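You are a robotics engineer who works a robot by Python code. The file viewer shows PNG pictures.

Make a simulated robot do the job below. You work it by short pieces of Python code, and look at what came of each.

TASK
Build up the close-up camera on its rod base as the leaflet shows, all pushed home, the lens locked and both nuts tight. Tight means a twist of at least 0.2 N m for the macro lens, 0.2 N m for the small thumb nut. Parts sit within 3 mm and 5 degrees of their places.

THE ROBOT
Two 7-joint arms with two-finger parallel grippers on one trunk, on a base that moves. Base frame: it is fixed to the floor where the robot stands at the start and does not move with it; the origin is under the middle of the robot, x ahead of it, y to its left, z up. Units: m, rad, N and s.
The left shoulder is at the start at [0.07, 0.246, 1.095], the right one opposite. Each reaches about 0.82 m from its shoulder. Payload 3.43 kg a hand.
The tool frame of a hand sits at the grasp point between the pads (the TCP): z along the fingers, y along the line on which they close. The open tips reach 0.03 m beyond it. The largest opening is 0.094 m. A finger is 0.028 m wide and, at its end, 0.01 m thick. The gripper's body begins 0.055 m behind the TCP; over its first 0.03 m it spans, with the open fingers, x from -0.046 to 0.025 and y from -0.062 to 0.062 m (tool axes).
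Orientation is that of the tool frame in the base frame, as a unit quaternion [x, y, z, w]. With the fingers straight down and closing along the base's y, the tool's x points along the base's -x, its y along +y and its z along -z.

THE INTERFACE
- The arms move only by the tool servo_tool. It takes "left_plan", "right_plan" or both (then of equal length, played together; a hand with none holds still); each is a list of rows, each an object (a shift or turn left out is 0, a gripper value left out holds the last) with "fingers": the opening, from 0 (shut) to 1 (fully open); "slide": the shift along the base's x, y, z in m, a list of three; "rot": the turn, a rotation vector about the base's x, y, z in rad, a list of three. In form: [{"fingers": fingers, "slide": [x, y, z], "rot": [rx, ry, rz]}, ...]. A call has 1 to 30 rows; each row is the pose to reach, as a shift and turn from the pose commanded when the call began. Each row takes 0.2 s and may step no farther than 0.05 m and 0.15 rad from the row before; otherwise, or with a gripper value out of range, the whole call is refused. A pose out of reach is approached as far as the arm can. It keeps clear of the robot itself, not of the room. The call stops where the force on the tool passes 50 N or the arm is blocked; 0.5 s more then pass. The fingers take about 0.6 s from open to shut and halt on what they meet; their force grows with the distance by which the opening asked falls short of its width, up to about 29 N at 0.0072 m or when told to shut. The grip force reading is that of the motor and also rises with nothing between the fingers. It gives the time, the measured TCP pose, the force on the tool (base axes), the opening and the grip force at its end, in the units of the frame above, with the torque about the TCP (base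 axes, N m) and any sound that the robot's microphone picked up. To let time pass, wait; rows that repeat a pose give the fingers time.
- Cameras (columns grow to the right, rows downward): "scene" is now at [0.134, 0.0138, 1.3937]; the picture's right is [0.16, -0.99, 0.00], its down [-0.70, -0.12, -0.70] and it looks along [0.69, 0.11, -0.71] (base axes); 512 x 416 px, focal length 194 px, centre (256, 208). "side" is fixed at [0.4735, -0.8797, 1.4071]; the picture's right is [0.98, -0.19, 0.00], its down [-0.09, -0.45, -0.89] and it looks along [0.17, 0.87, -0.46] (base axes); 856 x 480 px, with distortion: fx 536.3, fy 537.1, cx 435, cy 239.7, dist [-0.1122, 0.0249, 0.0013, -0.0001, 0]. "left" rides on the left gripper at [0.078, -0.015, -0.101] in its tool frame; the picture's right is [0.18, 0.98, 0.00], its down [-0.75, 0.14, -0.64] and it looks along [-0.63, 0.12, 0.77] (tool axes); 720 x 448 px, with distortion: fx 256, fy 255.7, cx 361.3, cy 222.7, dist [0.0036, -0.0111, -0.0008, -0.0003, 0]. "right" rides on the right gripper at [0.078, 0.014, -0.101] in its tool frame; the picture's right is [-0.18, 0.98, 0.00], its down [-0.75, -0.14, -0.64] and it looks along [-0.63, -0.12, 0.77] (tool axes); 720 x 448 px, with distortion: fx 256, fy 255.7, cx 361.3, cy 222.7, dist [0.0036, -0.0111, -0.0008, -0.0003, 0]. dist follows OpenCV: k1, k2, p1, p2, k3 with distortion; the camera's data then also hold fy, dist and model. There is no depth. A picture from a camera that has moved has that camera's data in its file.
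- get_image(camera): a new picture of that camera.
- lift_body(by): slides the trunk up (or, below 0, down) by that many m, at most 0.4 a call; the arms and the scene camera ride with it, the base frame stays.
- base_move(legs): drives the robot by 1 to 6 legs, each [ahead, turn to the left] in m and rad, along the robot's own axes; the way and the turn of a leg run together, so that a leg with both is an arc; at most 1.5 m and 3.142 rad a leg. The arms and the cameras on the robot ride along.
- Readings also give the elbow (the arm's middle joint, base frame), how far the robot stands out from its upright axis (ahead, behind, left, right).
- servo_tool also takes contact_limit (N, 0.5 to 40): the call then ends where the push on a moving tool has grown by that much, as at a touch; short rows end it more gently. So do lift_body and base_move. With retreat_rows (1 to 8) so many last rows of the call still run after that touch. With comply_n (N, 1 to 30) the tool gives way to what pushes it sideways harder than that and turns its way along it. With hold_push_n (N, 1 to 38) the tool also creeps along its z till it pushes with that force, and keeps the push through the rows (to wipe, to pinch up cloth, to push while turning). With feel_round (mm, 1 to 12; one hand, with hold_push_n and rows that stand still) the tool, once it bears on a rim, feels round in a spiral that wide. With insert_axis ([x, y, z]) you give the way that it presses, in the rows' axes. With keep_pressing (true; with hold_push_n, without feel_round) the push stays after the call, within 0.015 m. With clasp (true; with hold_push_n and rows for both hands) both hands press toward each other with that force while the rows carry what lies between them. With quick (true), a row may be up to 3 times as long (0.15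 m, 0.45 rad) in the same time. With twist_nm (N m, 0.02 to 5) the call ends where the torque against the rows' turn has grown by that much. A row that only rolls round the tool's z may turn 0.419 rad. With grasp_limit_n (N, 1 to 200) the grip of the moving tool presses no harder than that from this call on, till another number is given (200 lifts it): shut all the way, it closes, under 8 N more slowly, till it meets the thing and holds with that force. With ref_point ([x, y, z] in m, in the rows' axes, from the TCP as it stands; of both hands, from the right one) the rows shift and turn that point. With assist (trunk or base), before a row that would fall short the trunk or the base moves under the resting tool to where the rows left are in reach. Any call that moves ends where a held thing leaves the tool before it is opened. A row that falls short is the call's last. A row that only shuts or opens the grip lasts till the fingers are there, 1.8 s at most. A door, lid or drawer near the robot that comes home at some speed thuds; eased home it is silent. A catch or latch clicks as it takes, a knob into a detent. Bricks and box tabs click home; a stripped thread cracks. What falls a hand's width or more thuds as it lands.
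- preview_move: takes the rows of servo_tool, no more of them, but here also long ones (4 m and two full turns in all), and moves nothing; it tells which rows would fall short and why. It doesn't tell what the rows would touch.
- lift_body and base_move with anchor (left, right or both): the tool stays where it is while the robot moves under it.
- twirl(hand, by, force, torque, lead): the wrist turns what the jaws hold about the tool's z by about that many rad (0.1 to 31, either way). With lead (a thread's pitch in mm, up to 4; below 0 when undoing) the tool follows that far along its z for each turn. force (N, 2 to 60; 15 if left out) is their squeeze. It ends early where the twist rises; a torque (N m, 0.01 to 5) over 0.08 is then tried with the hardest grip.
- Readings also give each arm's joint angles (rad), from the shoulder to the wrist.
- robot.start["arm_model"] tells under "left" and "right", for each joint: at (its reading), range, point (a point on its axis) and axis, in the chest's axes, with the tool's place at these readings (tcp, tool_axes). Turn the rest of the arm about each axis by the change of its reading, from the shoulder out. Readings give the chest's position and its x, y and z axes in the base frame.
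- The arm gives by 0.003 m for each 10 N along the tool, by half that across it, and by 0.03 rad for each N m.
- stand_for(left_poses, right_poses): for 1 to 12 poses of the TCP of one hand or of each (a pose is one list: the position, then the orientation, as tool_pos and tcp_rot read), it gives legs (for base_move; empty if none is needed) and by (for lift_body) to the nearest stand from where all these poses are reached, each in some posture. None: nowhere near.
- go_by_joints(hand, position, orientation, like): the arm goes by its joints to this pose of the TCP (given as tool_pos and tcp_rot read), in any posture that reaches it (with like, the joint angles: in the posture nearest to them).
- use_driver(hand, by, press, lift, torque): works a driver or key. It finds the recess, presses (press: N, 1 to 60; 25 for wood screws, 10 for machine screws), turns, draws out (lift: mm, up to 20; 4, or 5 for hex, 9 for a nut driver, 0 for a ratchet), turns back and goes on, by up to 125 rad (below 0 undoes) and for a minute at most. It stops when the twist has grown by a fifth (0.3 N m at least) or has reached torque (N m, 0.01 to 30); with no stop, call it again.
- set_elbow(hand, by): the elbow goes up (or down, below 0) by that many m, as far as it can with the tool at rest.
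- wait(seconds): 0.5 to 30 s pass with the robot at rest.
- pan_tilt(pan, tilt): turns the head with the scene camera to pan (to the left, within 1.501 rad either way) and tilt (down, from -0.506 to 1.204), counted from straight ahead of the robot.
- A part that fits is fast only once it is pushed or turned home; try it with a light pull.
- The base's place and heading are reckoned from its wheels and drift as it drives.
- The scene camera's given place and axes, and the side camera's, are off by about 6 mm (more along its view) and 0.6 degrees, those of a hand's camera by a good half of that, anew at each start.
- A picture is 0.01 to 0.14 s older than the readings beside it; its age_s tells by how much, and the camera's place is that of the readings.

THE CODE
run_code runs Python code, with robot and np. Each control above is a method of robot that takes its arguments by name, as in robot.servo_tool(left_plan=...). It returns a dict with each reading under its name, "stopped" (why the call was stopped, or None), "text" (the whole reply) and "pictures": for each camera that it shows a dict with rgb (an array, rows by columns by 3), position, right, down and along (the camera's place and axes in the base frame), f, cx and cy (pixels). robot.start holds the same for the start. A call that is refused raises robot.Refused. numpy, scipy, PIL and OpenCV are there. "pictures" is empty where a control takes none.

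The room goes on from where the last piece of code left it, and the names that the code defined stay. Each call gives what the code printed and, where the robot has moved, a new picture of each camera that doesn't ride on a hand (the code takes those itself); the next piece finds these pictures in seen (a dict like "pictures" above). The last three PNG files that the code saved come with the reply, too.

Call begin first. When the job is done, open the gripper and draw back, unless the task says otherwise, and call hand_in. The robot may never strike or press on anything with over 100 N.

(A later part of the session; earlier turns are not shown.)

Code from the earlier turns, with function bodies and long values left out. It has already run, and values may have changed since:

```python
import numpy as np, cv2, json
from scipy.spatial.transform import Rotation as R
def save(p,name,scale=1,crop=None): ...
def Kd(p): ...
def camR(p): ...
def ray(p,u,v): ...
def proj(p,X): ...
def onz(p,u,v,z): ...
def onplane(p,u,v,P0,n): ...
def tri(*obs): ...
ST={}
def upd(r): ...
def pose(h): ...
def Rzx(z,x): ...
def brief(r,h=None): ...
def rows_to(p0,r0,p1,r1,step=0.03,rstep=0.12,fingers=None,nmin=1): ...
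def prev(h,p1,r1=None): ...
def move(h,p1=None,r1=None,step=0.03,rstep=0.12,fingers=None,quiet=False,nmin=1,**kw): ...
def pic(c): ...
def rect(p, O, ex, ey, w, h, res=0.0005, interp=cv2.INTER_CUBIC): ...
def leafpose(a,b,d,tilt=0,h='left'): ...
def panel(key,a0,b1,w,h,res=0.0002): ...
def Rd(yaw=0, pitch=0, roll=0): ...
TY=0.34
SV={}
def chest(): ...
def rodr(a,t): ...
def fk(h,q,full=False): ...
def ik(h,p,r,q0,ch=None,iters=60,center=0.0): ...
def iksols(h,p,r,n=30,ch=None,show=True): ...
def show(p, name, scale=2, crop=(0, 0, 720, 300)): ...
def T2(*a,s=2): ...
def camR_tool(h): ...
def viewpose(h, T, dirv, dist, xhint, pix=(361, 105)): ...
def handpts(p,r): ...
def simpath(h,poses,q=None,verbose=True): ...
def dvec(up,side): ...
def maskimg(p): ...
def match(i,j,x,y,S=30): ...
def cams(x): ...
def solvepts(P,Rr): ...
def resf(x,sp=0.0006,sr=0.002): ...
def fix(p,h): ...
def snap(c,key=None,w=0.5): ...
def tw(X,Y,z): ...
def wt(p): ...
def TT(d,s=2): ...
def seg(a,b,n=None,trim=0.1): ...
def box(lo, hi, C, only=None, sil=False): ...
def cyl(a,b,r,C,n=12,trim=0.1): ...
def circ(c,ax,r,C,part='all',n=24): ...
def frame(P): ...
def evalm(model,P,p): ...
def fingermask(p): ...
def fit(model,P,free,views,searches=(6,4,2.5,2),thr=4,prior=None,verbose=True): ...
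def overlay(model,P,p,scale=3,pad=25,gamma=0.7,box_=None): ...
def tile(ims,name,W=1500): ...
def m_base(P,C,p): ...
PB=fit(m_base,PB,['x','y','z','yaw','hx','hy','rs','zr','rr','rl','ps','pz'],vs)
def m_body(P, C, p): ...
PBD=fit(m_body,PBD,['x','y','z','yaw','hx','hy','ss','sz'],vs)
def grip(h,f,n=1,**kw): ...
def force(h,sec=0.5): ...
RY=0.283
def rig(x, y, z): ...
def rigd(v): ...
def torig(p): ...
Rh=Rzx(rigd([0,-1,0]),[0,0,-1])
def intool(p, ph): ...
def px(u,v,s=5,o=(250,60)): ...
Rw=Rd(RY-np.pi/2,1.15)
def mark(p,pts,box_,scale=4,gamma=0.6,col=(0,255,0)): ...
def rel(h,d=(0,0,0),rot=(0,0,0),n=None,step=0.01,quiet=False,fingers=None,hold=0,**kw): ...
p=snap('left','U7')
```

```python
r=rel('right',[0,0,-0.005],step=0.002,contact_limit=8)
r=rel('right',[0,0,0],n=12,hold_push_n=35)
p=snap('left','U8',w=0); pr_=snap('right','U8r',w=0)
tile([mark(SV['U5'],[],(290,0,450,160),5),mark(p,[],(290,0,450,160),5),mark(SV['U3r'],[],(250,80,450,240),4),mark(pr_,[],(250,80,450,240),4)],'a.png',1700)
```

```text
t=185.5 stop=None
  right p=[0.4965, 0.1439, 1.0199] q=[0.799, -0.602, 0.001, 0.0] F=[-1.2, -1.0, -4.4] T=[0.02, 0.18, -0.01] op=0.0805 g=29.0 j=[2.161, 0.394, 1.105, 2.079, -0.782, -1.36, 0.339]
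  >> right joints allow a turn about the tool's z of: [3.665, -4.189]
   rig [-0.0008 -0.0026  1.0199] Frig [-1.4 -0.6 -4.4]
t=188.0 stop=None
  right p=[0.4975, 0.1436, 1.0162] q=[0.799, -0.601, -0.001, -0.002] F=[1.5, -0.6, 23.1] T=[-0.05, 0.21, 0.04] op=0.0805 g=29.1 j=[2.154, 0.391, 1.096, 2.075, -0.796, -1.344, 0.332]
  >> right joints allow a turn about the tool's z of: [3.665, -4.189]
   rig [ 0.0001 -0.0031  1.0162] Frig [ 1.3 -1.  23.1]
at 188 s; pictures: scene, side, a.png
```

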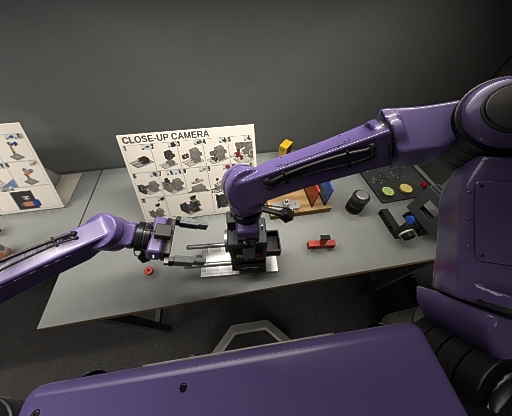

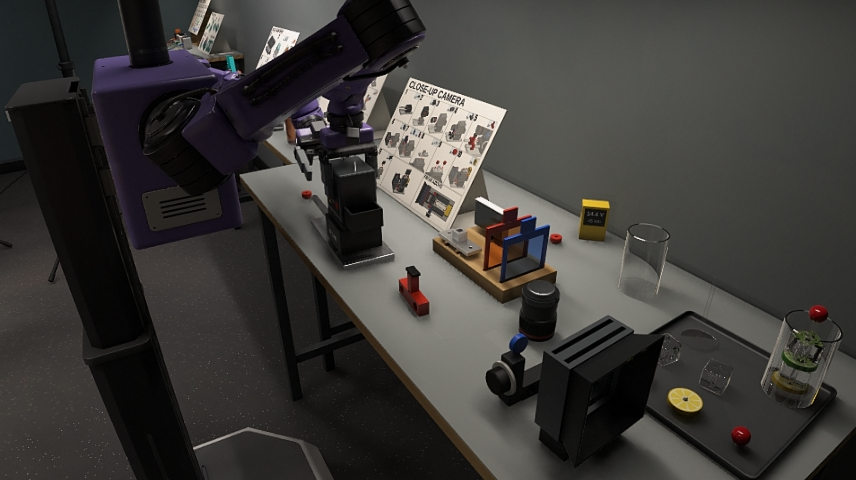

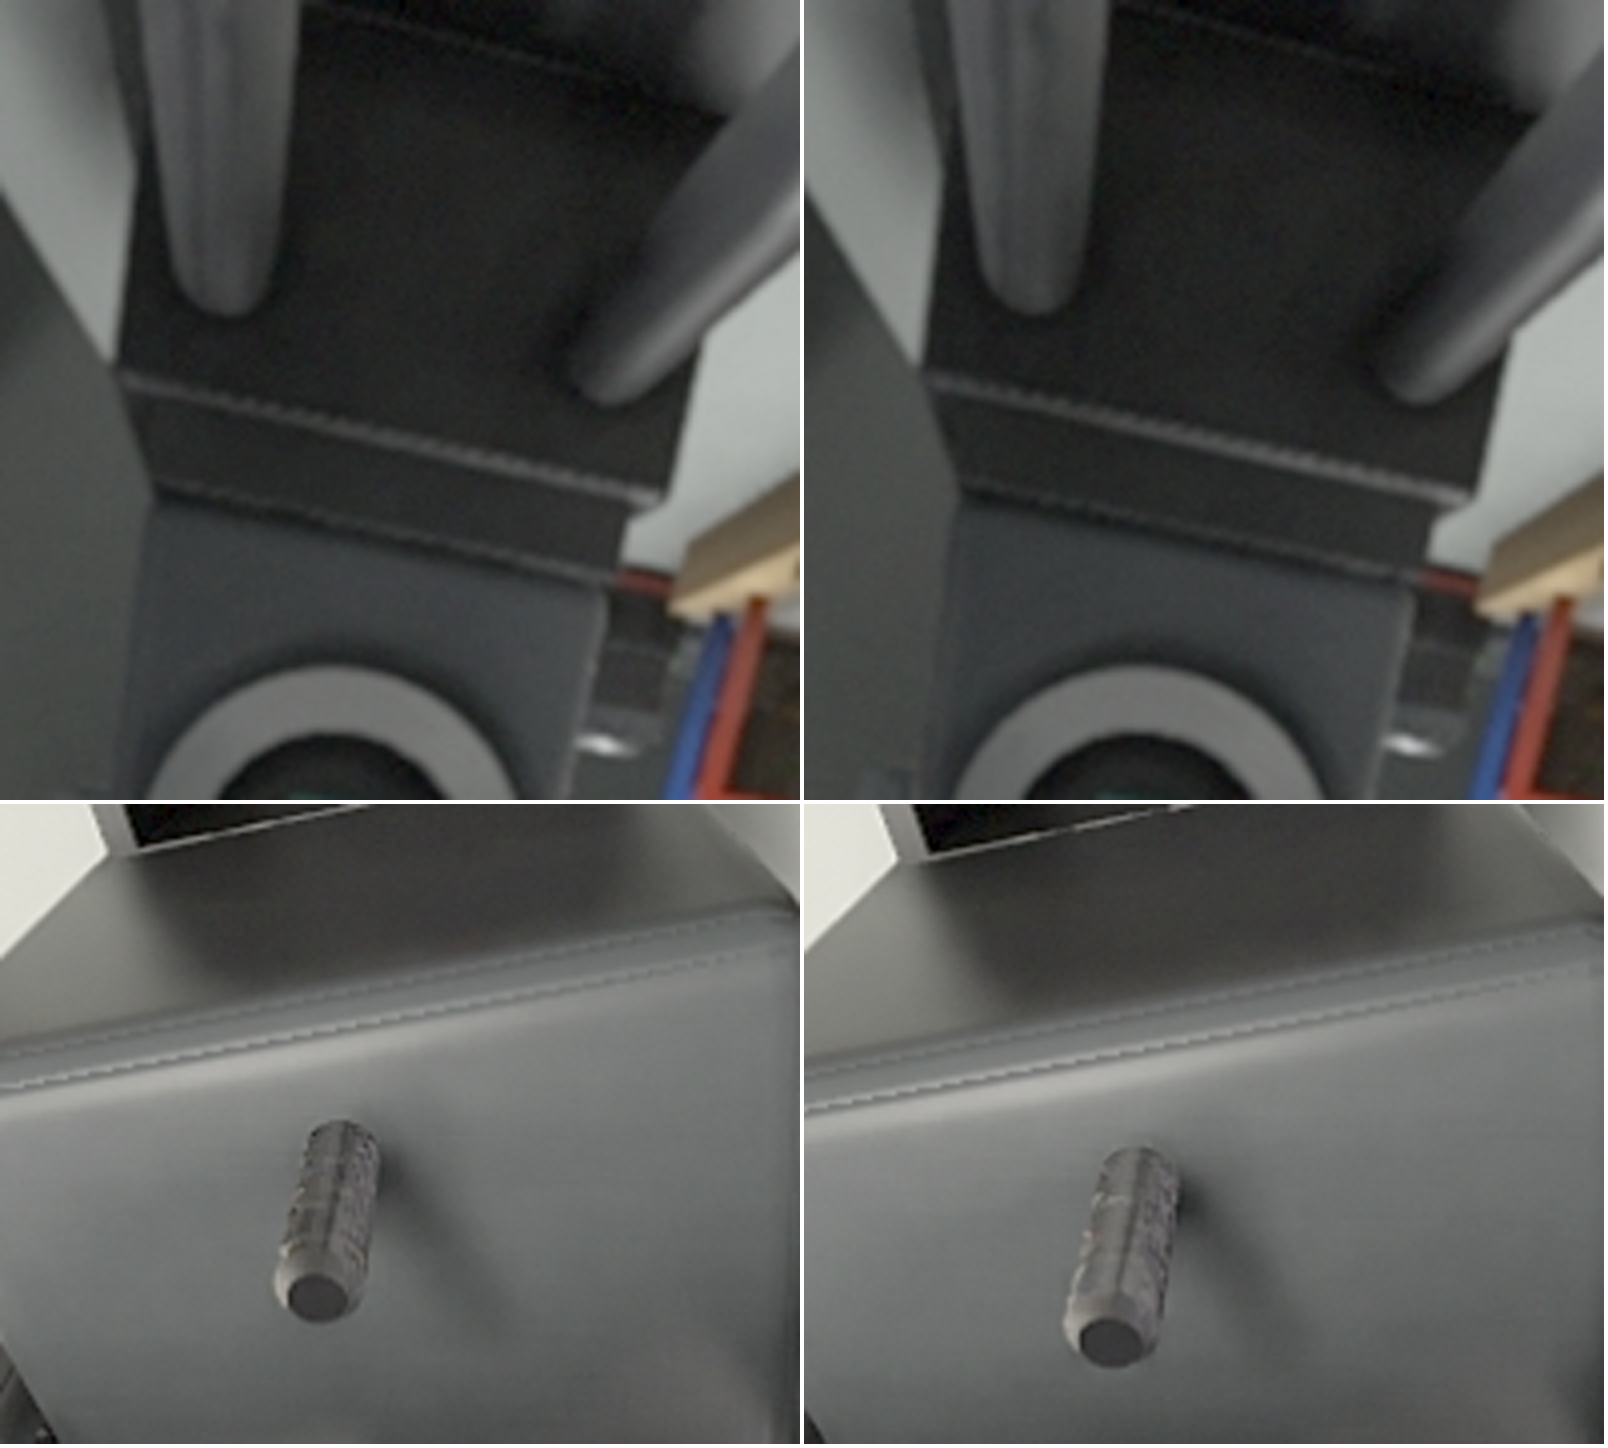

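```python
r=rel('right',[0,0,0.006],n=2,hold=1)
r=grip('right',1.0)
r=rel('right',[0,0,0.10],step=0.02)
p=snap('left','U9')
def m_lens(P,C,p):
    # origin at mount-end face centre, z pointing out of the mount end
    L=circ([0,0,0],[0,0,1],P['r0'],C,'all' if C[2]>0 else 'near')
    L+=circ([0,0,-P['l1']],[0,0,1],P['r1'],C,'all' if C[2]>0 else 'near',n=32)
    L+=cyl([0,0,-P['l1']],[0,0,-P['l2']],P['r1'],C,n=4)
    L+=cyl([0,0,-P['l2']-0.008],[0,0,-P['l3']+0.008],P['r2'],C,n=5)
    L+=cyl([0,0,-P['l3']],[0,0,-P['l4']+0.004],P['r3'],C,n=6)
    L+=circ([0,0,-P['l4']],[0,0,1],P['r4'],C,'near' if C[2]>-P['l4'] else 'all',n=32)
    return L
PL=dict(x=0.7736,y=-0.2083,z=0.9454,r0=0.0195,l1=0.008,r1=0.029,l2=0.022,r2=0.026,l3=0.05,r3=0.028,l4=0.085,r4=0.028)
vs=[SV[k] for k in('C1','C2','C3','C4')]
PL=fit(m_lens,PL,['x','y','z','r0','l1','r1','r2','r3','l4','r4'],vs,searches=(4,3,2,2))
tile([overlay(m_lens,PL,p,4,gamma=0.5,pad=12) for p in vs],'a.png')
```

```text
t=188.7 stop=None
  right p=[0.4975, 0.1436, 1.0162] q=[0.799, -0.601, -0.001, -0.002] F=[0.0, -0.8, 11.0] T=[0.07, 0.05, 0.04] op=0.0805 g=29.3 j=[2.157, 0.393, 1.096, 2.079, -0.794, -1.342, 0.332]
  >> right joints allow a turn about the tool's z of: [3.665, -4.189]
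   rig [ 0.0001 -0.0031  1.0162] Frig [-0.2 -0.8 11. ]
t=192.4 stop=None
  right p=[0.498, 0.1447, 1.1103] q=[0.798, -0.602, -0.002, 0.001] F=[0.5, -0.4, 0.2] T=[-0.03, -0.01, -0.01] op=0.0941 g=0.0 j=[2.325, 0.438, 1.194, 2.019, -0.494, -1.546, 0.302]
  >> right joints allow a turn about the tool's z of: [3.491, -4.363]
   rig [ 0.0009 -0.0022  1.1103] Frig [ 0.4 -0.5  0.2]
n [69, 100, 68, 93] mad 0.45 x=0.7726(0.2) y=-0.2078(0.1) z=0.9481(0.2) r0=0.0207(0.1) l1=0.0082(0.1) r1=0.0301(0.1) r2=0.0285(0.1) r3=0.0300(0.1) l4=0.0866(0.5) r4=0.0289(0.2)
at 193 s; pictures: scene, side, a.png
```

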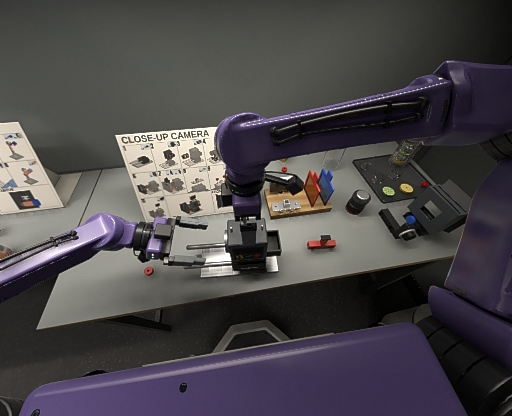

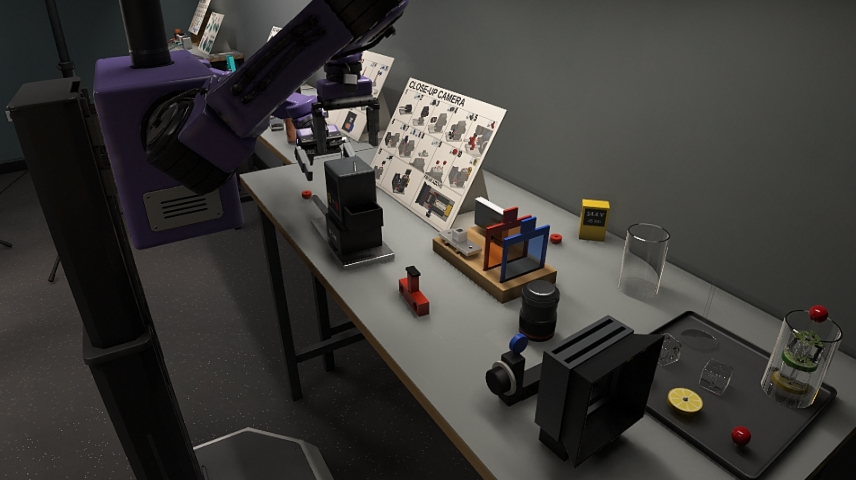

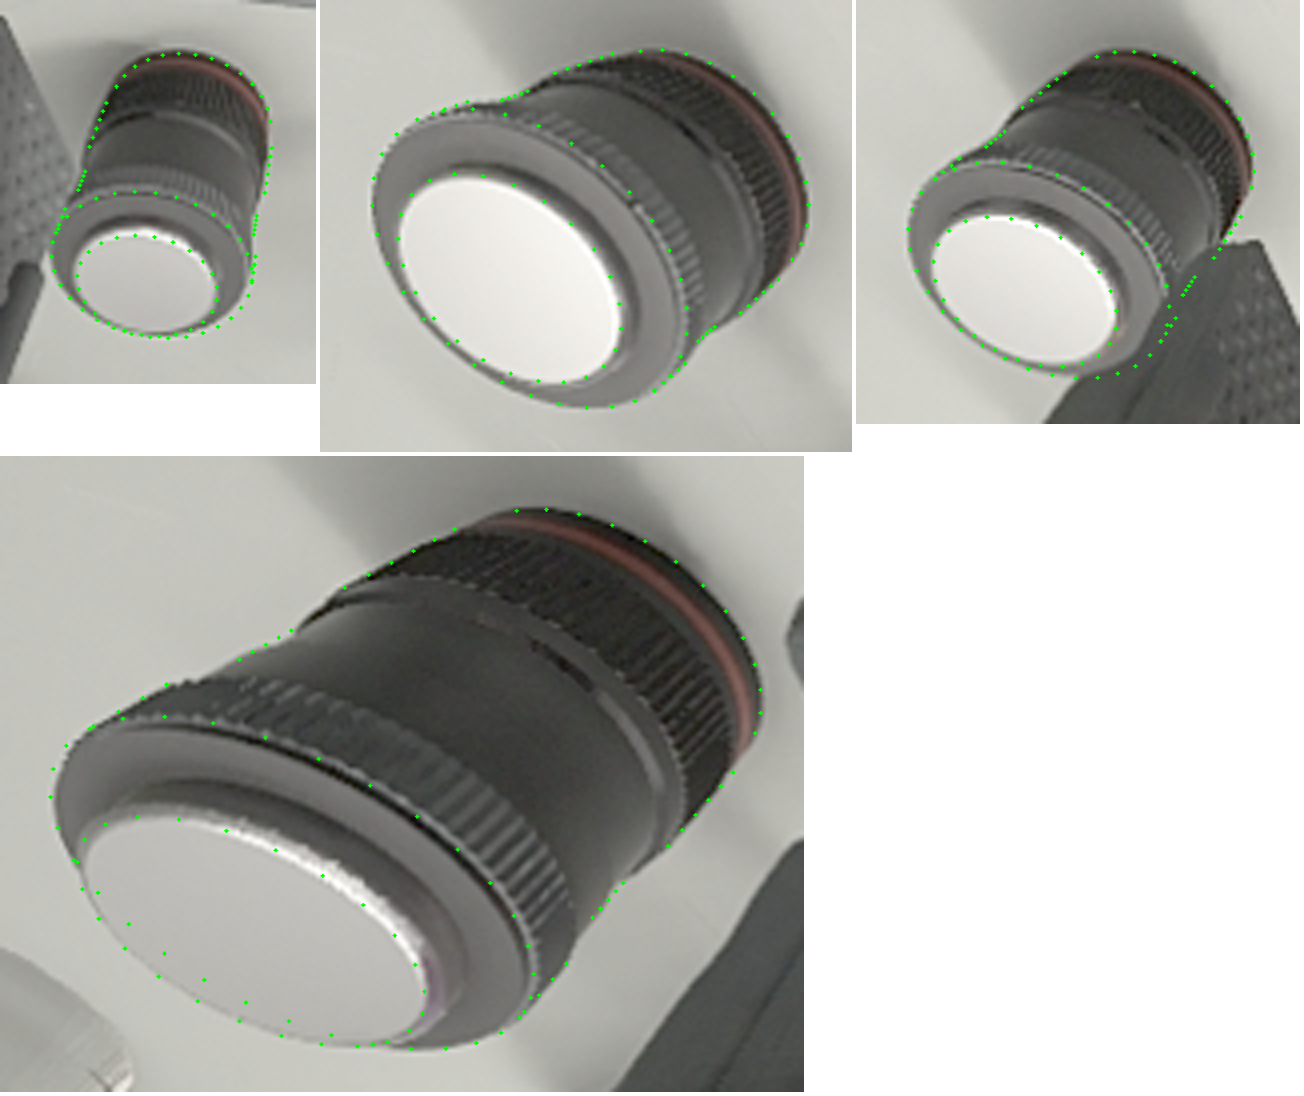

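```python
cl=np.array([PL['x'],PL['y'],0])
Rho=Rzx(rigd([0,1,0]),rigd([-1,0,0])); Rlo=Rzx(rigd([0,-1,0]),[0,0,1])
HO=rig(0.06,0.07,1.17)
print('right'); simpath('right',[(np.array([0.62,-0.08,1.12]),Rd(TY+0.5)),(cl+[0,0,1.05],Rd(TY)),(cl+[0,0,0.92],Rd(TY)),(cl+[0,0,1.12],Rd(TY)),(rig(0.1,-0.12,1.17),Rd(RY,0,0.7)),(HO,Rho)])
print('left'); simpath('left',[(rig(0.03,0.22,1.1),Rh),(rig(0.06,0.22,1.17),Rzx(rigd([0,-1,0]),rigd([-1,0,0]))),(rig(0.06,0.22,1.17),Rlo),(rig(0.06,0.10,1.17),Rlo),(rig(0,0.2,1.0),Rlo),(rig(0,0.11,0.994),Rlo)])
print(Rd(RY,0,np.pi/2).as_matrix(),Rho.as_matrix())
```

```text
right
[ 0.62 -0.08  1.12] q [ 2.44  1.21  0.99  2.11 -0.55 -2.    0.99] m 0.36 e 0.000 leaf 0.208 zmin 1.090 elb [ 0.46 -0.38  1.28]
[ 0.773 -0.208  1.05 ] q [ 2.11  1.23  1.03  1.54 -0.8  -1.88  0.86] m 0.48 e 0.000 leaf 0.109 zmin 1.020 elb [ 0.48 -0.37  1.24]
[ 0.773 -0.208  0.92 ] q [ 1.85  1.2   0.98  1.52 -1.02 -1.48  0.69] m 0.91 e 0.000 leaf 0.045 zmin 0.890 elb [ 0.49 -0.36  1.21]
[ 0.773 -0.208  1.12 ] q [ 2.22  1.19  1.07  1.48 -0.64 -2.1   0.96] m 0.75 e 0.000 leaf 0.143 zmin 1.090 elb [ 0.48 -0.37  1.26]
[0.626 0.059 1.17 ] q [ 2.11  1.11  1.31  1.93 -0.41 -1.38  1.19] m 0.58 e 0.000 leaf 0.194 zmin 1.110 elb [ 0.5  -0.35  1.26]
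[0.535 0.231 1.17 ] q [ 1.38  0.88  1.7   2.09 -0.16 -0.37  0.24] m 0.41 e 0.000 leaf 0.189 zmin 1.105 elb [ 0.55 -0.29  1.16]
left
[0.464 0.366 1.1  ] q [ 1.38  1.46  1.49  2.01  0.34 -1.26 -1.48] m 0.34 e 0.000 leaf 0.145 zmin 0.995 elb [0.09 0.59 1.18]
[0.493 0.375 1.17 ] q [ 1.66  1.4   1.4   1.94  0.38 -1.28  0.27] m 0.51 e 0.000 leaf 0.166 zmin 1.105 elb [0.11 0.6  1.2 ]
[0.493 0.375 1.17 ] q [ 1.81  1.39  1.25  1.94  0.41 -1.28  1.82] m 0.57 e 0.000 leaf 0.162 zmin 1.120 elb [0.11 0.6  1.2 ]
[0.526 0.259 1.17 ] q [ 1.79  1.15  1.26  2.06  0.41 -0.86  1.59] m 0.45 e 0.000 leaf 0.170 zmin 1.120 elb [0.18 0.59 1.22]
[0.441 0.339 1.   ] q [ 1.51  1.37  1.05  1.99  0.41 -1.2   1.28] m 0.43 e 0.000 leaf 0.133 zmin 0.950 elb [0.11 0.6  1.17]
[0.466 0.252 0.994] q [ 1.46  1.16  1.07  2.07  0.47 -0.9   1.05] m 0.45 e 0.000 leaf 0.135 zmin 0.944 elb [0.17 0.59 1.16]
[[-0.9602 -0.     -0.2792]
 [-0.2792  0.      0.9602]
 [ 0.      1.     -0.    ]] [[-0.9602  0.     -0.2792]
 [-0.2792 -0.      0.9602]
 [-0.      1.      0.    ]]
at 193 s; pictures: none, as the robot has not moved
```

```python
def path(h,poses,**kw):
    for p_,r_ in poses:
        r=move(h,p_,r_,quiet=True,**kw)
        if r['stopped'] or 'short by' in r['text']:
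            if not r['stopped']: brief(r,h)
            raise RuntimeError('path halted')
    brief(r,h); print('   elbow',ST[h+'_elbow'],'rig',torig(pose(h)[0])); return r
path('left',[(rig(0.0,0.2,1.06),Rw),(rig(0.03,0.24,1.13),Rh),(rig(0.06,0.24,1.17),Rzx(rigd([0,-1,0]),rigd([-1,0,0]))),(rig(0.06,0.24,1.17),Rlo)])
path('right',[(np.array([0.62,-0.08,1.12]),Rd(TY+0.5)),(cl+[0,0,1.07],Rd(TY)),(cl+[0,0,1.0],Rd(TY))])
p=snap('right','L2'); show(p,'a.png')
PL2=fit(m_lens,PL,['x','y'],[p],searches=(4,3,2))
```

```text
t=202.7 stop=None
  left p=[0.4878, 0.3938, 1.1686] q=[0.564, -0.424, 0.567, 0.425] F=[-0.2, -0.9, -0.3] T=[0.02, 0.0, -0.03] op=0.0939 g=0.1 j=[1.789, 1.421, 1.279, 1.908, 0.426, -1.351, 1.859]
  >> left joints allow a turn about the tool's z of: [4.887, -1.047]
   elbow [0.0988, 0.5946, 1.1963] rig [0.0606 0.2398 1.1686]
t=208.3 stop=None
  right p=[0.7711, -0.2075, 0.9991] q=[-0.167, 0.986, -0.001, 0.0] F=[0.7, -0.7, -0.4] T=[-0.03, -0.01, 0.02] op=0.0941 g=0.1 j=[2.332, 1.124, 0.581, 1.557, -0.794, -1.559, 0.695]
  >> right joints allow a turn about the tool's z of: [3.491, -3.84]
   elbow [0.4864, -0.3604, 1.2681] rig [ 0.1648 -0.4167  0.9991]
n [87] mad 0.26 x=0.7719(0.1) y=-0.2070(0.1)
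at 209 s; pictures: scene, side, a.png
```

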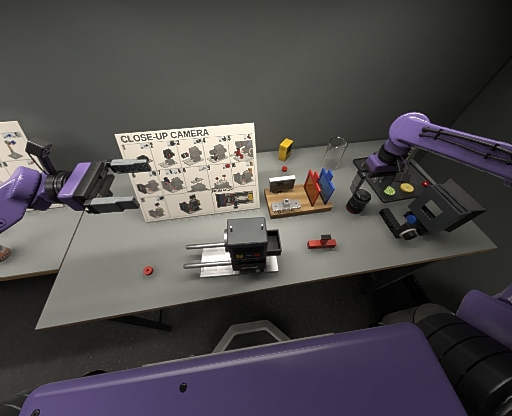

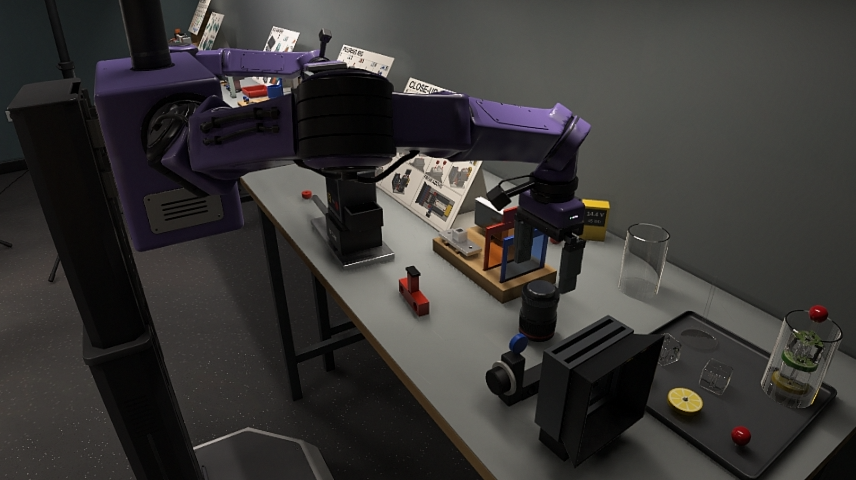

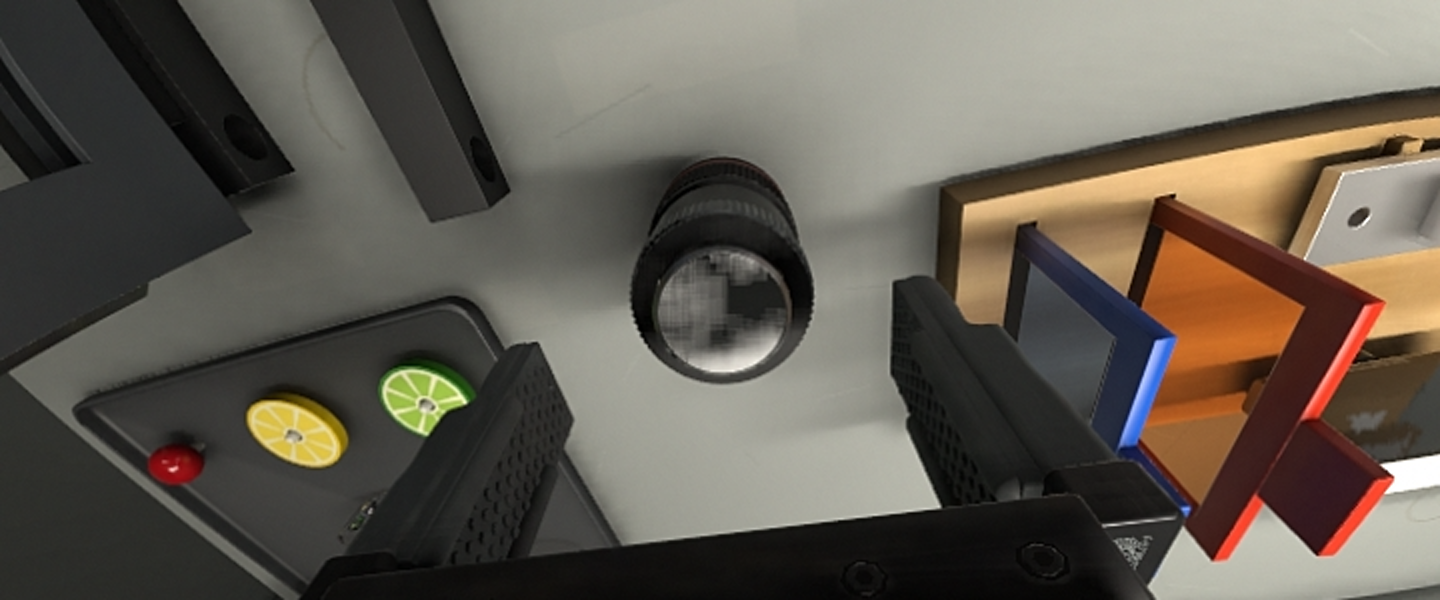

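```python
cl=np.array([0.7722,-0.2074,0])
r=move('right',cl+[0,0,0.917],Rd(TY),contact_limit=5)
if not r['stopped']:
    r=grip('right',0.0); brief(r,'right')
    pg=snap('right','L3')
    r=rel('right',[0,0,0.05],step=0.015); print(force('right',1))
    p=snap('right','L4'); tile([mark(pg,[],(200,0,520,290),2),mark(p,[],(200,0,520,290),2)],'a.png')
```

```text
t=212.8 stop=None
  right p=[0.7738, -0.2074, 0.9164] q=[-0.167, 0.986, -0.001, 0.0] F=[0.7, -0.7, 0.0] T=[0.04, -0.03, -0.01] op=0.0941 g=0.0 j=[2.133, 1.082, 0.574, 1.517, -0.894, -1.314, 0.602]
  >> right joints allow a turn about the tool's z of: [3.491, -3.665]
t=213.8 stop=None
  right p=[0.7736, -0.2074, 0.9162] q=[-0.167, 0.986, -0.001, 0.001] F=[-1.1, 0.1, 0.4] T=[0.0, 0.0, 0.04] op=0.0599 g=28.8 j=[2.133, 1.082, 0.572, 1.518, -0.895, -1.312, 0.602]
  >> right joints allow a turn about the tool's z of: [3.491, -3.665]
t=215.6 stop=None
  right p=[0.7747, -0.2084, 0.9651] q=[-0.167, 0.986, -0.001, 0.0] F=[-0.6, 0.4, -3.5] T=[-0.01, -0.01, 0.0] op=0.0599 g=29.2 j=[2.274, 1.1, 0.548, 1.543, -0.827, -1.45, 0.646]
  >> right joints allow a turn about the tool's z of: [3.491, -3.665]
   rig [ 0.168  -0.4185  0.9651] Frig [-0.5  0.6 -3.5]
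(array([ 0. ,  0.2, -3.2]), array([-0.02, -0.02, -0.02]))
at 217 s; pictures: scene, side, a.png
```

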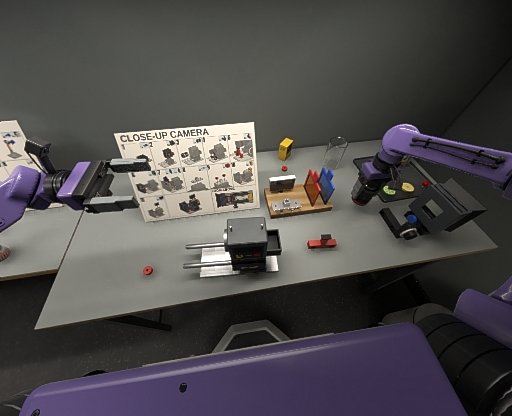

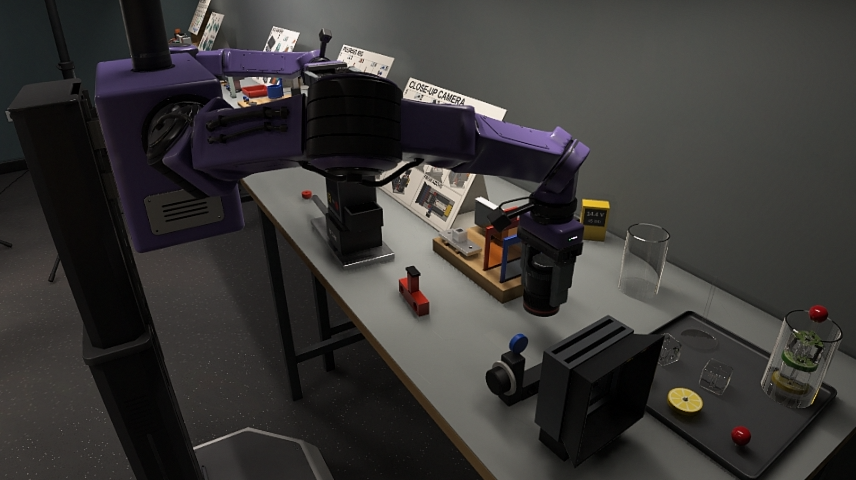

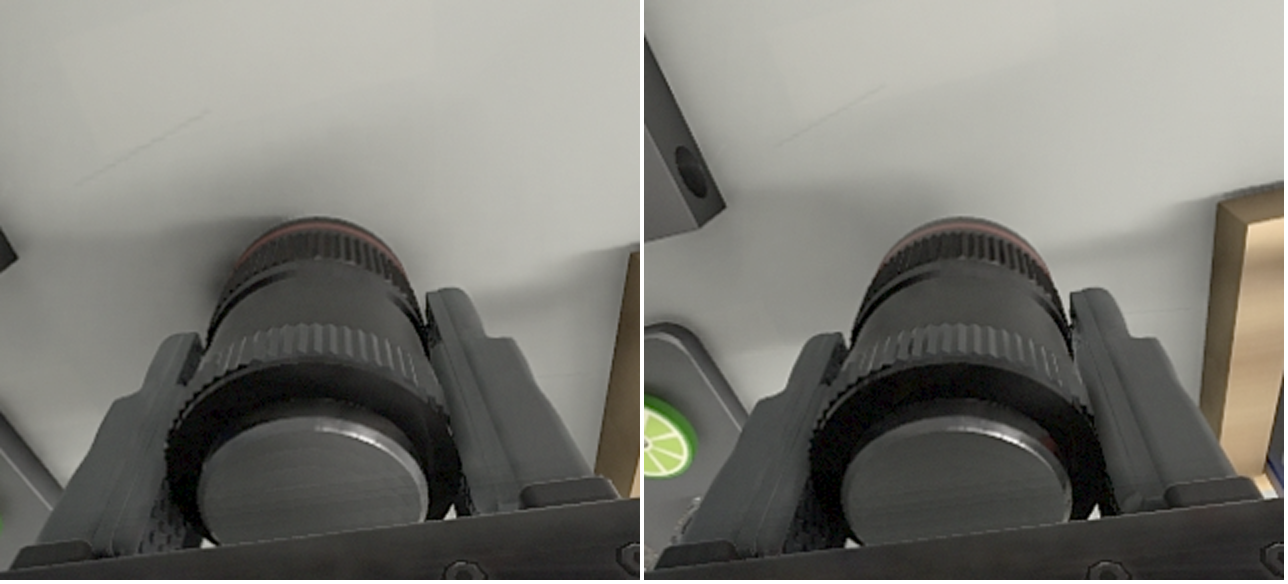

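```python
HO=rig(0.06,0.06,1.17)
path('right',[(cl+[0,0,1.13],Rd(TY)),(rig(0.1,-0.14,1.17),Rd(RY,0,0.6)),(HO,Rho)])
p=snap('left','H1'); pr_=snap('right','H1r',w=0)
# lens model in right tool frame: origin mount end, z out of mount end => R0 flips
PLt=dict(PL); PLt.update(x=0.001,y=0,z=-0.0315,R0=R.from_rotvec([np.pi,0,0]))
a=intool(pr_,pr_); b=intool(p,pr_)
tile([overlay(m_lens,PLt,a,3,gamma=0.5,pad=30),overlay(m_lens,PLt,b,5,gamma=0.5,pad=40)],'a.png',1700)
```

```text
t=224.6 stop=None
  right p=[0.5383, 0.2208, 1.1698] q=[-0.1, 0.698, 0.703, -0.099] F=[-0.2, 0.2, -3.5] T=[-0.04, -0.04, 0.01] op=0.0598 g=28.7 j=[1.562, 0.918, 1.518, 2.107, 0.22, -0.384, -0.072]
  >> right joints allow a turn about the tool's z of: [3.665, -4.189]
   elbow [0.544, -0.2926, 1.1866] rig [0.0608 0.0596 1.1698]
at 225 s; pictures: scene, side, a.png
```

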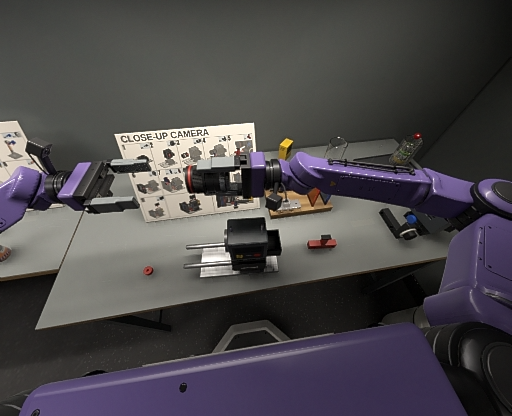

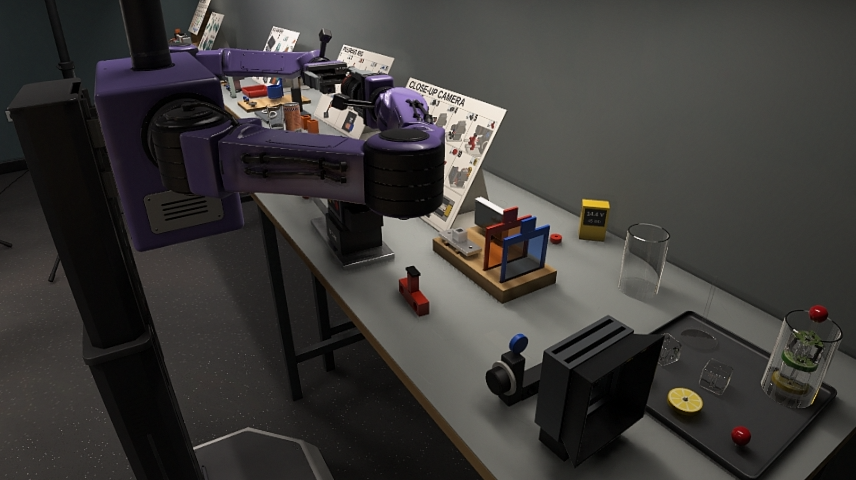

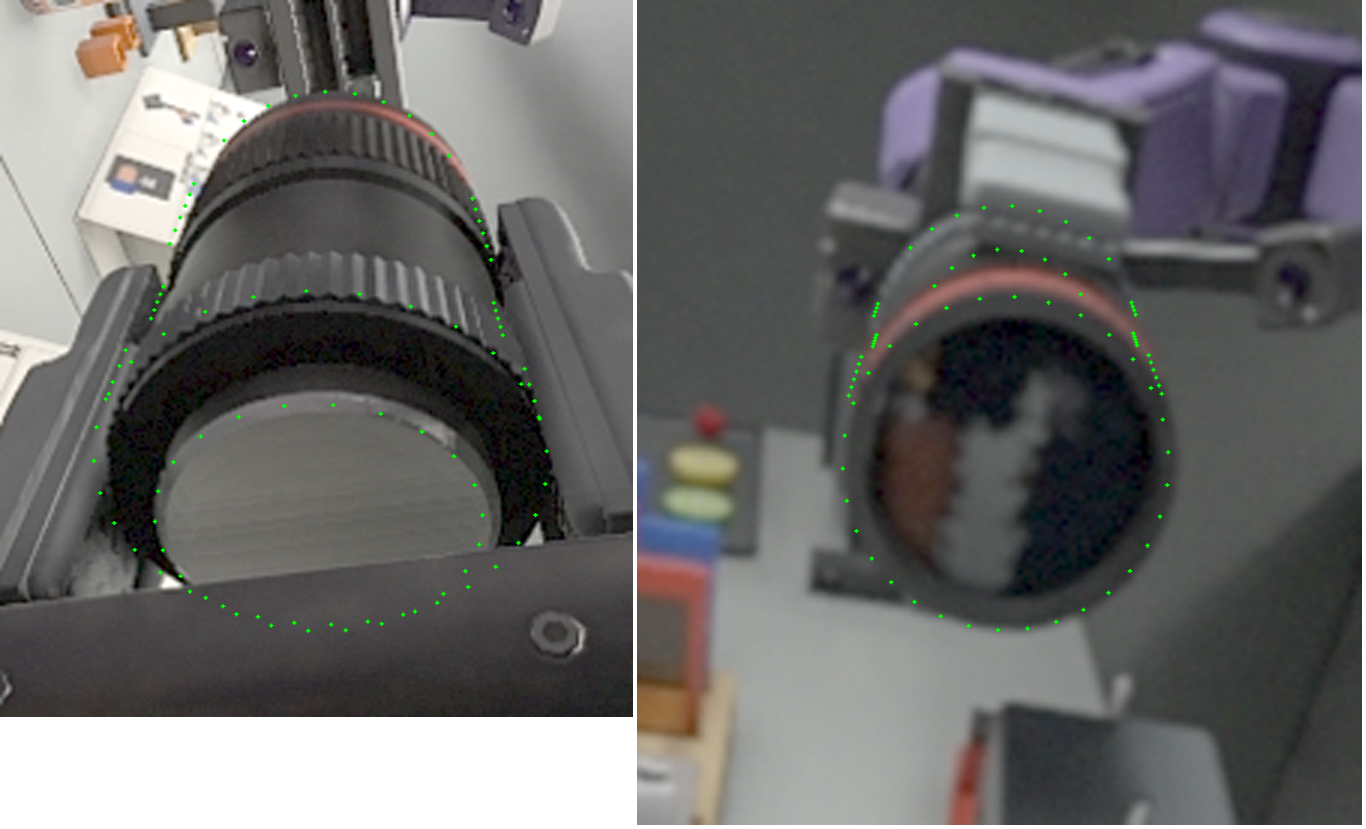

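```python
tg=pr_['tp']+pr_['tq'].apply([0.0008,0.0003,0.037]); Rl2=Rzx(-pr_['tq'].apply([0,0,1]),[0,0,1])
move('left',tg+rigd([0,0.065,0]),Rl2,step=0.02)
move('left',tg+rigd([0,0.06,0]),Rl2,quiet=True)
r=move('left',tg,Rl2,contact_limit=4)
p=snap('left','H2'); pr_=snap('right','H2r',w=0)
PLw=dict(PL); 
def lens_in(ph_holder,Pt,ph_other):
    # convert model pose from holder's tool frame into other's tool frame
    o,Rr=frame(Pt); ow=ph_holder['tp']+ph_holder['tq'].apply(o); Rw_=ph_holder['tq']*Rr
    o2=ph_other['tq'].inv().apply(ow-ph_other['tp']); Q=dict(Pt); Q.update(x=o2[0],y=o2[1],z=o2[2],yaw=0,rx=0,ry=0,R0=ph_other['tq'].inv()*Rw_); return Q
Q=lens_in(pr_,PLt,p); print(Q['x'],Q['y'],Q['z'],Q['R0'].apply([0,0,1]))
tile([overlay(m_lens,Q,intool(p,p),3,gamma=0.5,pad=60)],'a.png',1700)
```

```text
t=226.4 stop=None
  left p=[0.5083, 0.3197, 1.1694] q=[0.567, -0.427, 0.564, 0.422] F=[-0.8, 0.1, -1.2] T=[0.04, 0.0, 0.02] op=0.0939 g=0.0 j=[1.799, 1.297, 1.267, 2.019, 0.379, -1.073, 1.733]
  >> left joints allow a turn about the tool's z of: [5.061, -1.745]
t=229.9 stop=None
  left p=[0.5263, 0.2568, 1.1695] q=[0.566, -0.426, 0.564, 0.424] F=[1.2, -0.5, -0.7] T=[-0.02, 0.0, -0.02] op=0.0939 g=0.0 j=[1.789, 1.152, 1.278, 2.065, 0.387, -0.857, 1.616]
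  >> left joints allow a turn about the tool's z of: [5.236, -1.745]
0.0007513457594399716 -0.000589790389170653 0.06944016087507689 [0.0011 0.0004 1.    ]
at 230 s; pictures: scene, side, a.png
```

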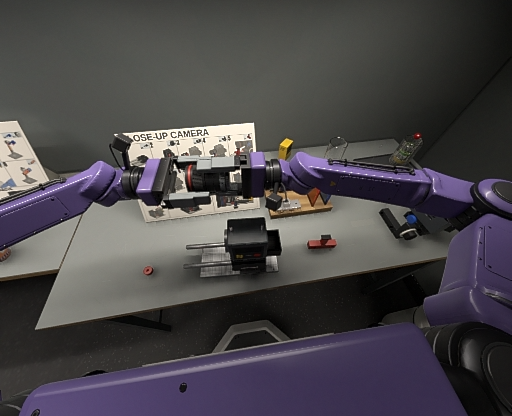

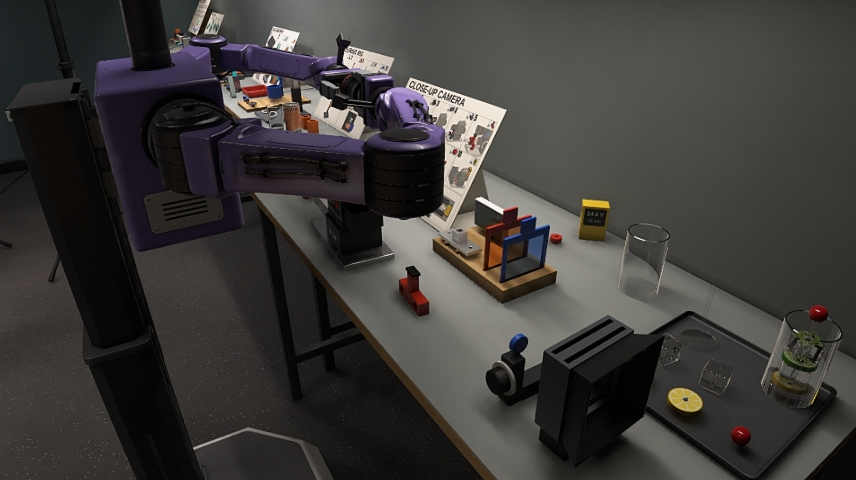

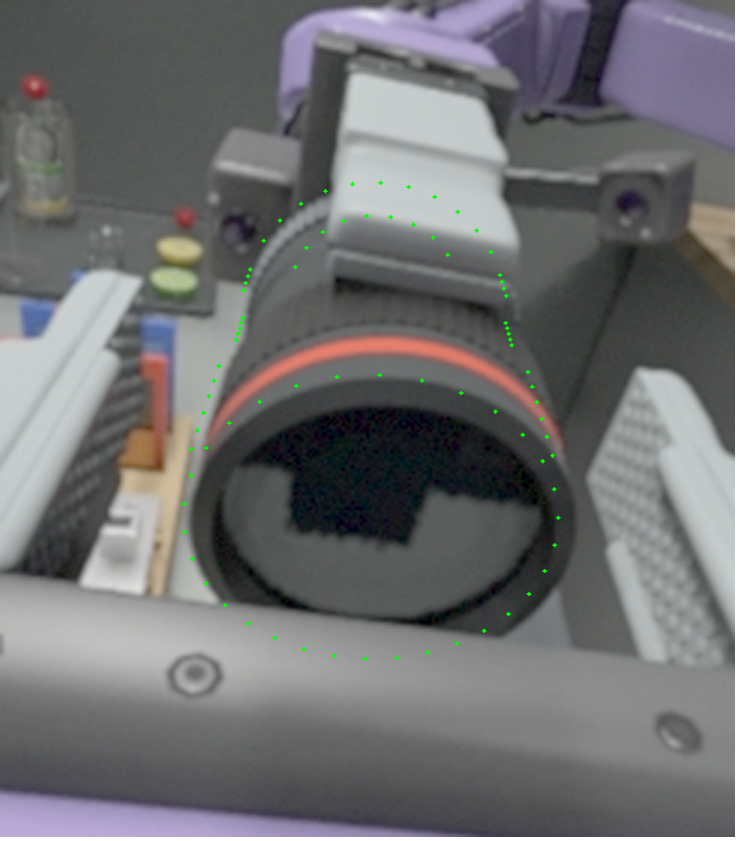

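```python
rel('left',pose('left')[1].apply([0,0.0008,0]),n=1,quiet=True)
r=grip('left',0.0); brief(r)
assert 0.054<ST['left_opening']<0.063
r=grip('right',1.0); brief(r)
rel('right',rigd([0,-0.11,0]),step=0.02)
p=snap('left','H3'); pr_=snap('right','H3r',w=0)
PLl=dict(Q); PLl['R0']=R.identity(); PLl.update(x=0,y=0)
a=intool(p,p); b=intool(pr_,p)
PLl=fit(m_lens,PLl,['x','y','z','rx','ry'],[a,b],searches=(5,3,2))
tile([overlay(m_lens,PLl,a,3,gamma=0.5,pad=40),overlay(m_lens,PLl,b,4,gamma=0.5,pad=40)],'a.png',1700)
```

```text
t=232.2 stop=None
  left p=[0.5261, 0.2572, 1.1694] q=[0.567, -0.426, 0.564, 0.424] F=[3.2, 0.5, 0.8] T=[0.02, -0.01, 0.04] op=0.0599 g=28.6 j=[1.791, 1.154, 1.276, 2.066, 0.387, -0.853, 1.614]
  right p=[0.5369, 0.2204, 1.1695] q=[-0.101, 0.697, 0.703, -0.1] F=[-3.1, 0.3, -4.2] T=[-0.05, -0.05, 0.05] op=0.0598 g=29.0 j=[1.562, 0.918, 1.518, 2.108, 0.22, -0.384, -0.072]
  >> left joints allow a turn about the tool's z of: [5.236, -1.745]
t=232.8 stop=None
  left p=[0.5254, 0.258, 1.1694] q=[0.567, -0.427, 0.563, 0.423] F=[1.1, -0.3, -0.3] T=[0.08, 0.02, 0.01] op=0.0599 g=28.8 j=[1.792, 1.154, 1.274, 2.068, 0.384, -0.857, 1.618]
  right p=[0.5387, 0.2214, 1.1705] q=[-0.101, 0.697, 0.703, -0.1] F=[0.5, -0.3, -0.3] T=[0.0, -0.01, 0.01] op=0.0939 g=0.0 j=[1.566, 0.916, 1.518, 2.107, 0.222, -0.386, -0.068]
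  >> right joints allow a turn about the tool's z of: [3.665, -4.189]
t=234.5 stop=None
  right p=[0.5684, 0.1147, 1.1706] q=[-0.102, 0.698, 0.702, -0.099] F=[-0.2, -0.1, 1.2] T=[0.01, -0.02, -0.01] op=0.0939 g=0.1 j=[1.613, 1.265, 1.475, 2.171, 0.25, -0.714, 0.08]
  >> right joints allow a turn about the tool's z of: [3.491, -3.665]
   rig [ 0.0601 -0.0507  1.1706] Frig [-0.2 -0.   1.2]
n [38, 87] mad 0.35 x=-0.0013(0.1) y=0.0001(0.1) z=0.0695(0.3) rx=0.0042(2.5) ry=-0.0096(2.0)
at 235 s; pictures: scene, side, a.png
```

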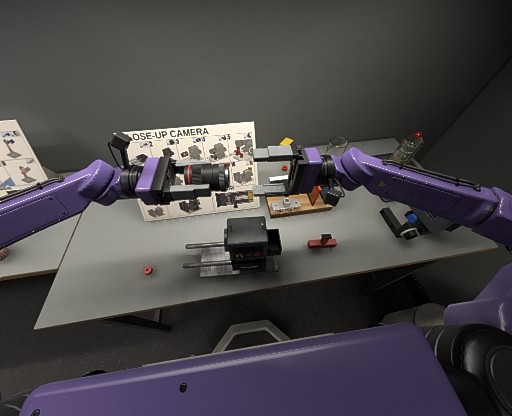

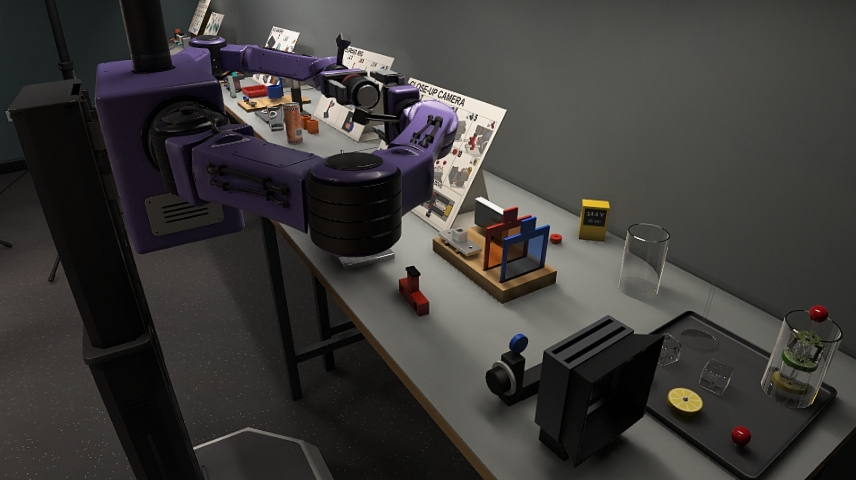

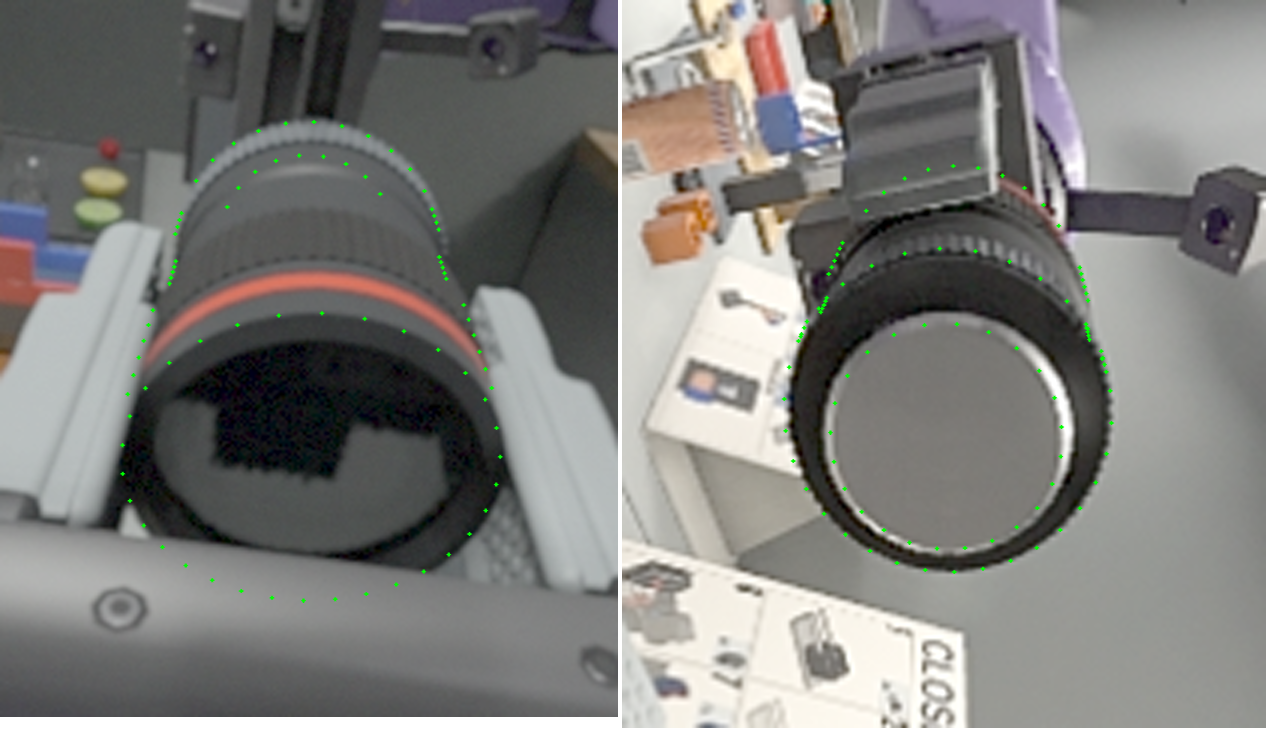

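```python
path('left',[(rig(0.03,0.25,1.15),Rlo)])
PS=[(rig(0.03,-0.06,1.15),Rd(RY+0.3,0,0.7)),(rig(0,-0.03,1.13),Rd(RY+0.9)),(rig(0,-0.02,1.125),Rd(RY+np.pi/2+0.5)),(rig(0,-0.01,1.125),Rd(RY+np.pi)),(rig(0,0,1.125),Rd(RY+1.5*np.pi))]
simpath('right',PS)
path('right',PS[:4]); snap('right','M1')
path('right',PS[4:]); snap('right','M2')
PBD.update(x=PB['x'],y=PB['y'],z=1.045,yaw=RY,mz=-0.051,my=0.06,mro=0.032,mri=0.0222)
vs=[SV['M1'],SV['M2']]
PBD=fit(m_body,PBD,['x','y','z','yaw'],vs)
tile([overlay(m_body,PBD,p,3) for p in vs],'a.png')
```

```text
t=237.6 stop=None
  left p=[0.4548, 0.3928, 1.1511] q=[0.566, -0.424, 0.565, 0.424] F=[-0.3, 0.5, 0.7] T=[0.08, 0.0, 0.01] op=0.0599 g=28.9 j=[1.857, 1.534, 1.18, 2.005, 0.394, -1.365, 1.848]
  >> left joints allow a turn about the tool's z of: [4.712, -1.047]
   elbow [0.0676, 0.5911, 1.1862] rig [0.0287 0.2481 1.1511]
[0.542 0.097 1.15 ] q [ 2.14  1.01  1.27  2.06 -0.3  -1.34  1.03] m 0.36 e 0.000 leaf 0.226 zmin 1.090 elb [ 0.51 -0.32  1.27]
[0.505 0.118 1.13 ] q [ 2.25  0.57  1.33  2.05 -0.46 -1.75  1.07] m 0.47 e 0.000 leaf 0.236 zmin 1.100 elb [ 0.53 -0.22  1.34]
[0.502 0.127 1.125] q [ 2.01  0.56  1.54  2.03 -0.51 -1.94  0.08] m 0.47 e 0.000 leaf 0.228 zmin 1.095 elb [ 0.55 -0.2   1.3 ]
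[0.499 0.137 1.125] q [ 1.91  0.53  1.64  2.01 -0.52 -2.03 -0.9 ] m 0.49 e 0.000 leaf 0.235 zmin 1.095 elb [ 0.56 -0.19  1.28]
[0.497 0.147 1.125] q [ 1.76  0.47  1.78  1.98 -0.51 -2.21 -2.32] m 0.51 e 0.000 leaf 0.226 zmin 1.095 elb [ 0.57 -0.17  1.24]
t=247.0 stop=None
  right p=[0.4984, 0.1379, 1.1254] q=[0.99, 0.142, -0.002, 0.0] F=[0.8, -0.4, 0.0] T=[0.03, 0.02, 0.03] op=0.0939 g=0.1 j=[1.782, 0.515, 1.751, 2.014, -0.52, -2.164, -0.794]
  >> right joints allow a turn about the tool's z of: [4.887, -2.793]
   elbow [0.5741, -0.1859, 1.2481] rig [-0.0007 -0.0089  1.1254]
t=251.2 stop=None
  right p=[0.496, 0.1455, 1.1243] q=[0.601, 0.8, -0.002, 0.0] F=[-0.7, -0.4, -0.2] T=[0.01, 0.0, -0.03] op=0.0939 g=0.0 j=[1.581, 0.426, 1.948, 1.984, -0.435, -2.471, -2.105]
  >> right joints allow a turn about the tool's z of: [6.283, -1.222]
   elbow [0.5794, -0.1564, 1.1989] rig [-0.0008 -0.0009  1.1243]
n [75, 127] mad 0.54 x=0.4967(0.1) y=0.1456(0.1) z=1.0435(0.2) yaw=0.2765(2.4)
at 252 s; pictures: scene, side, a.png
```

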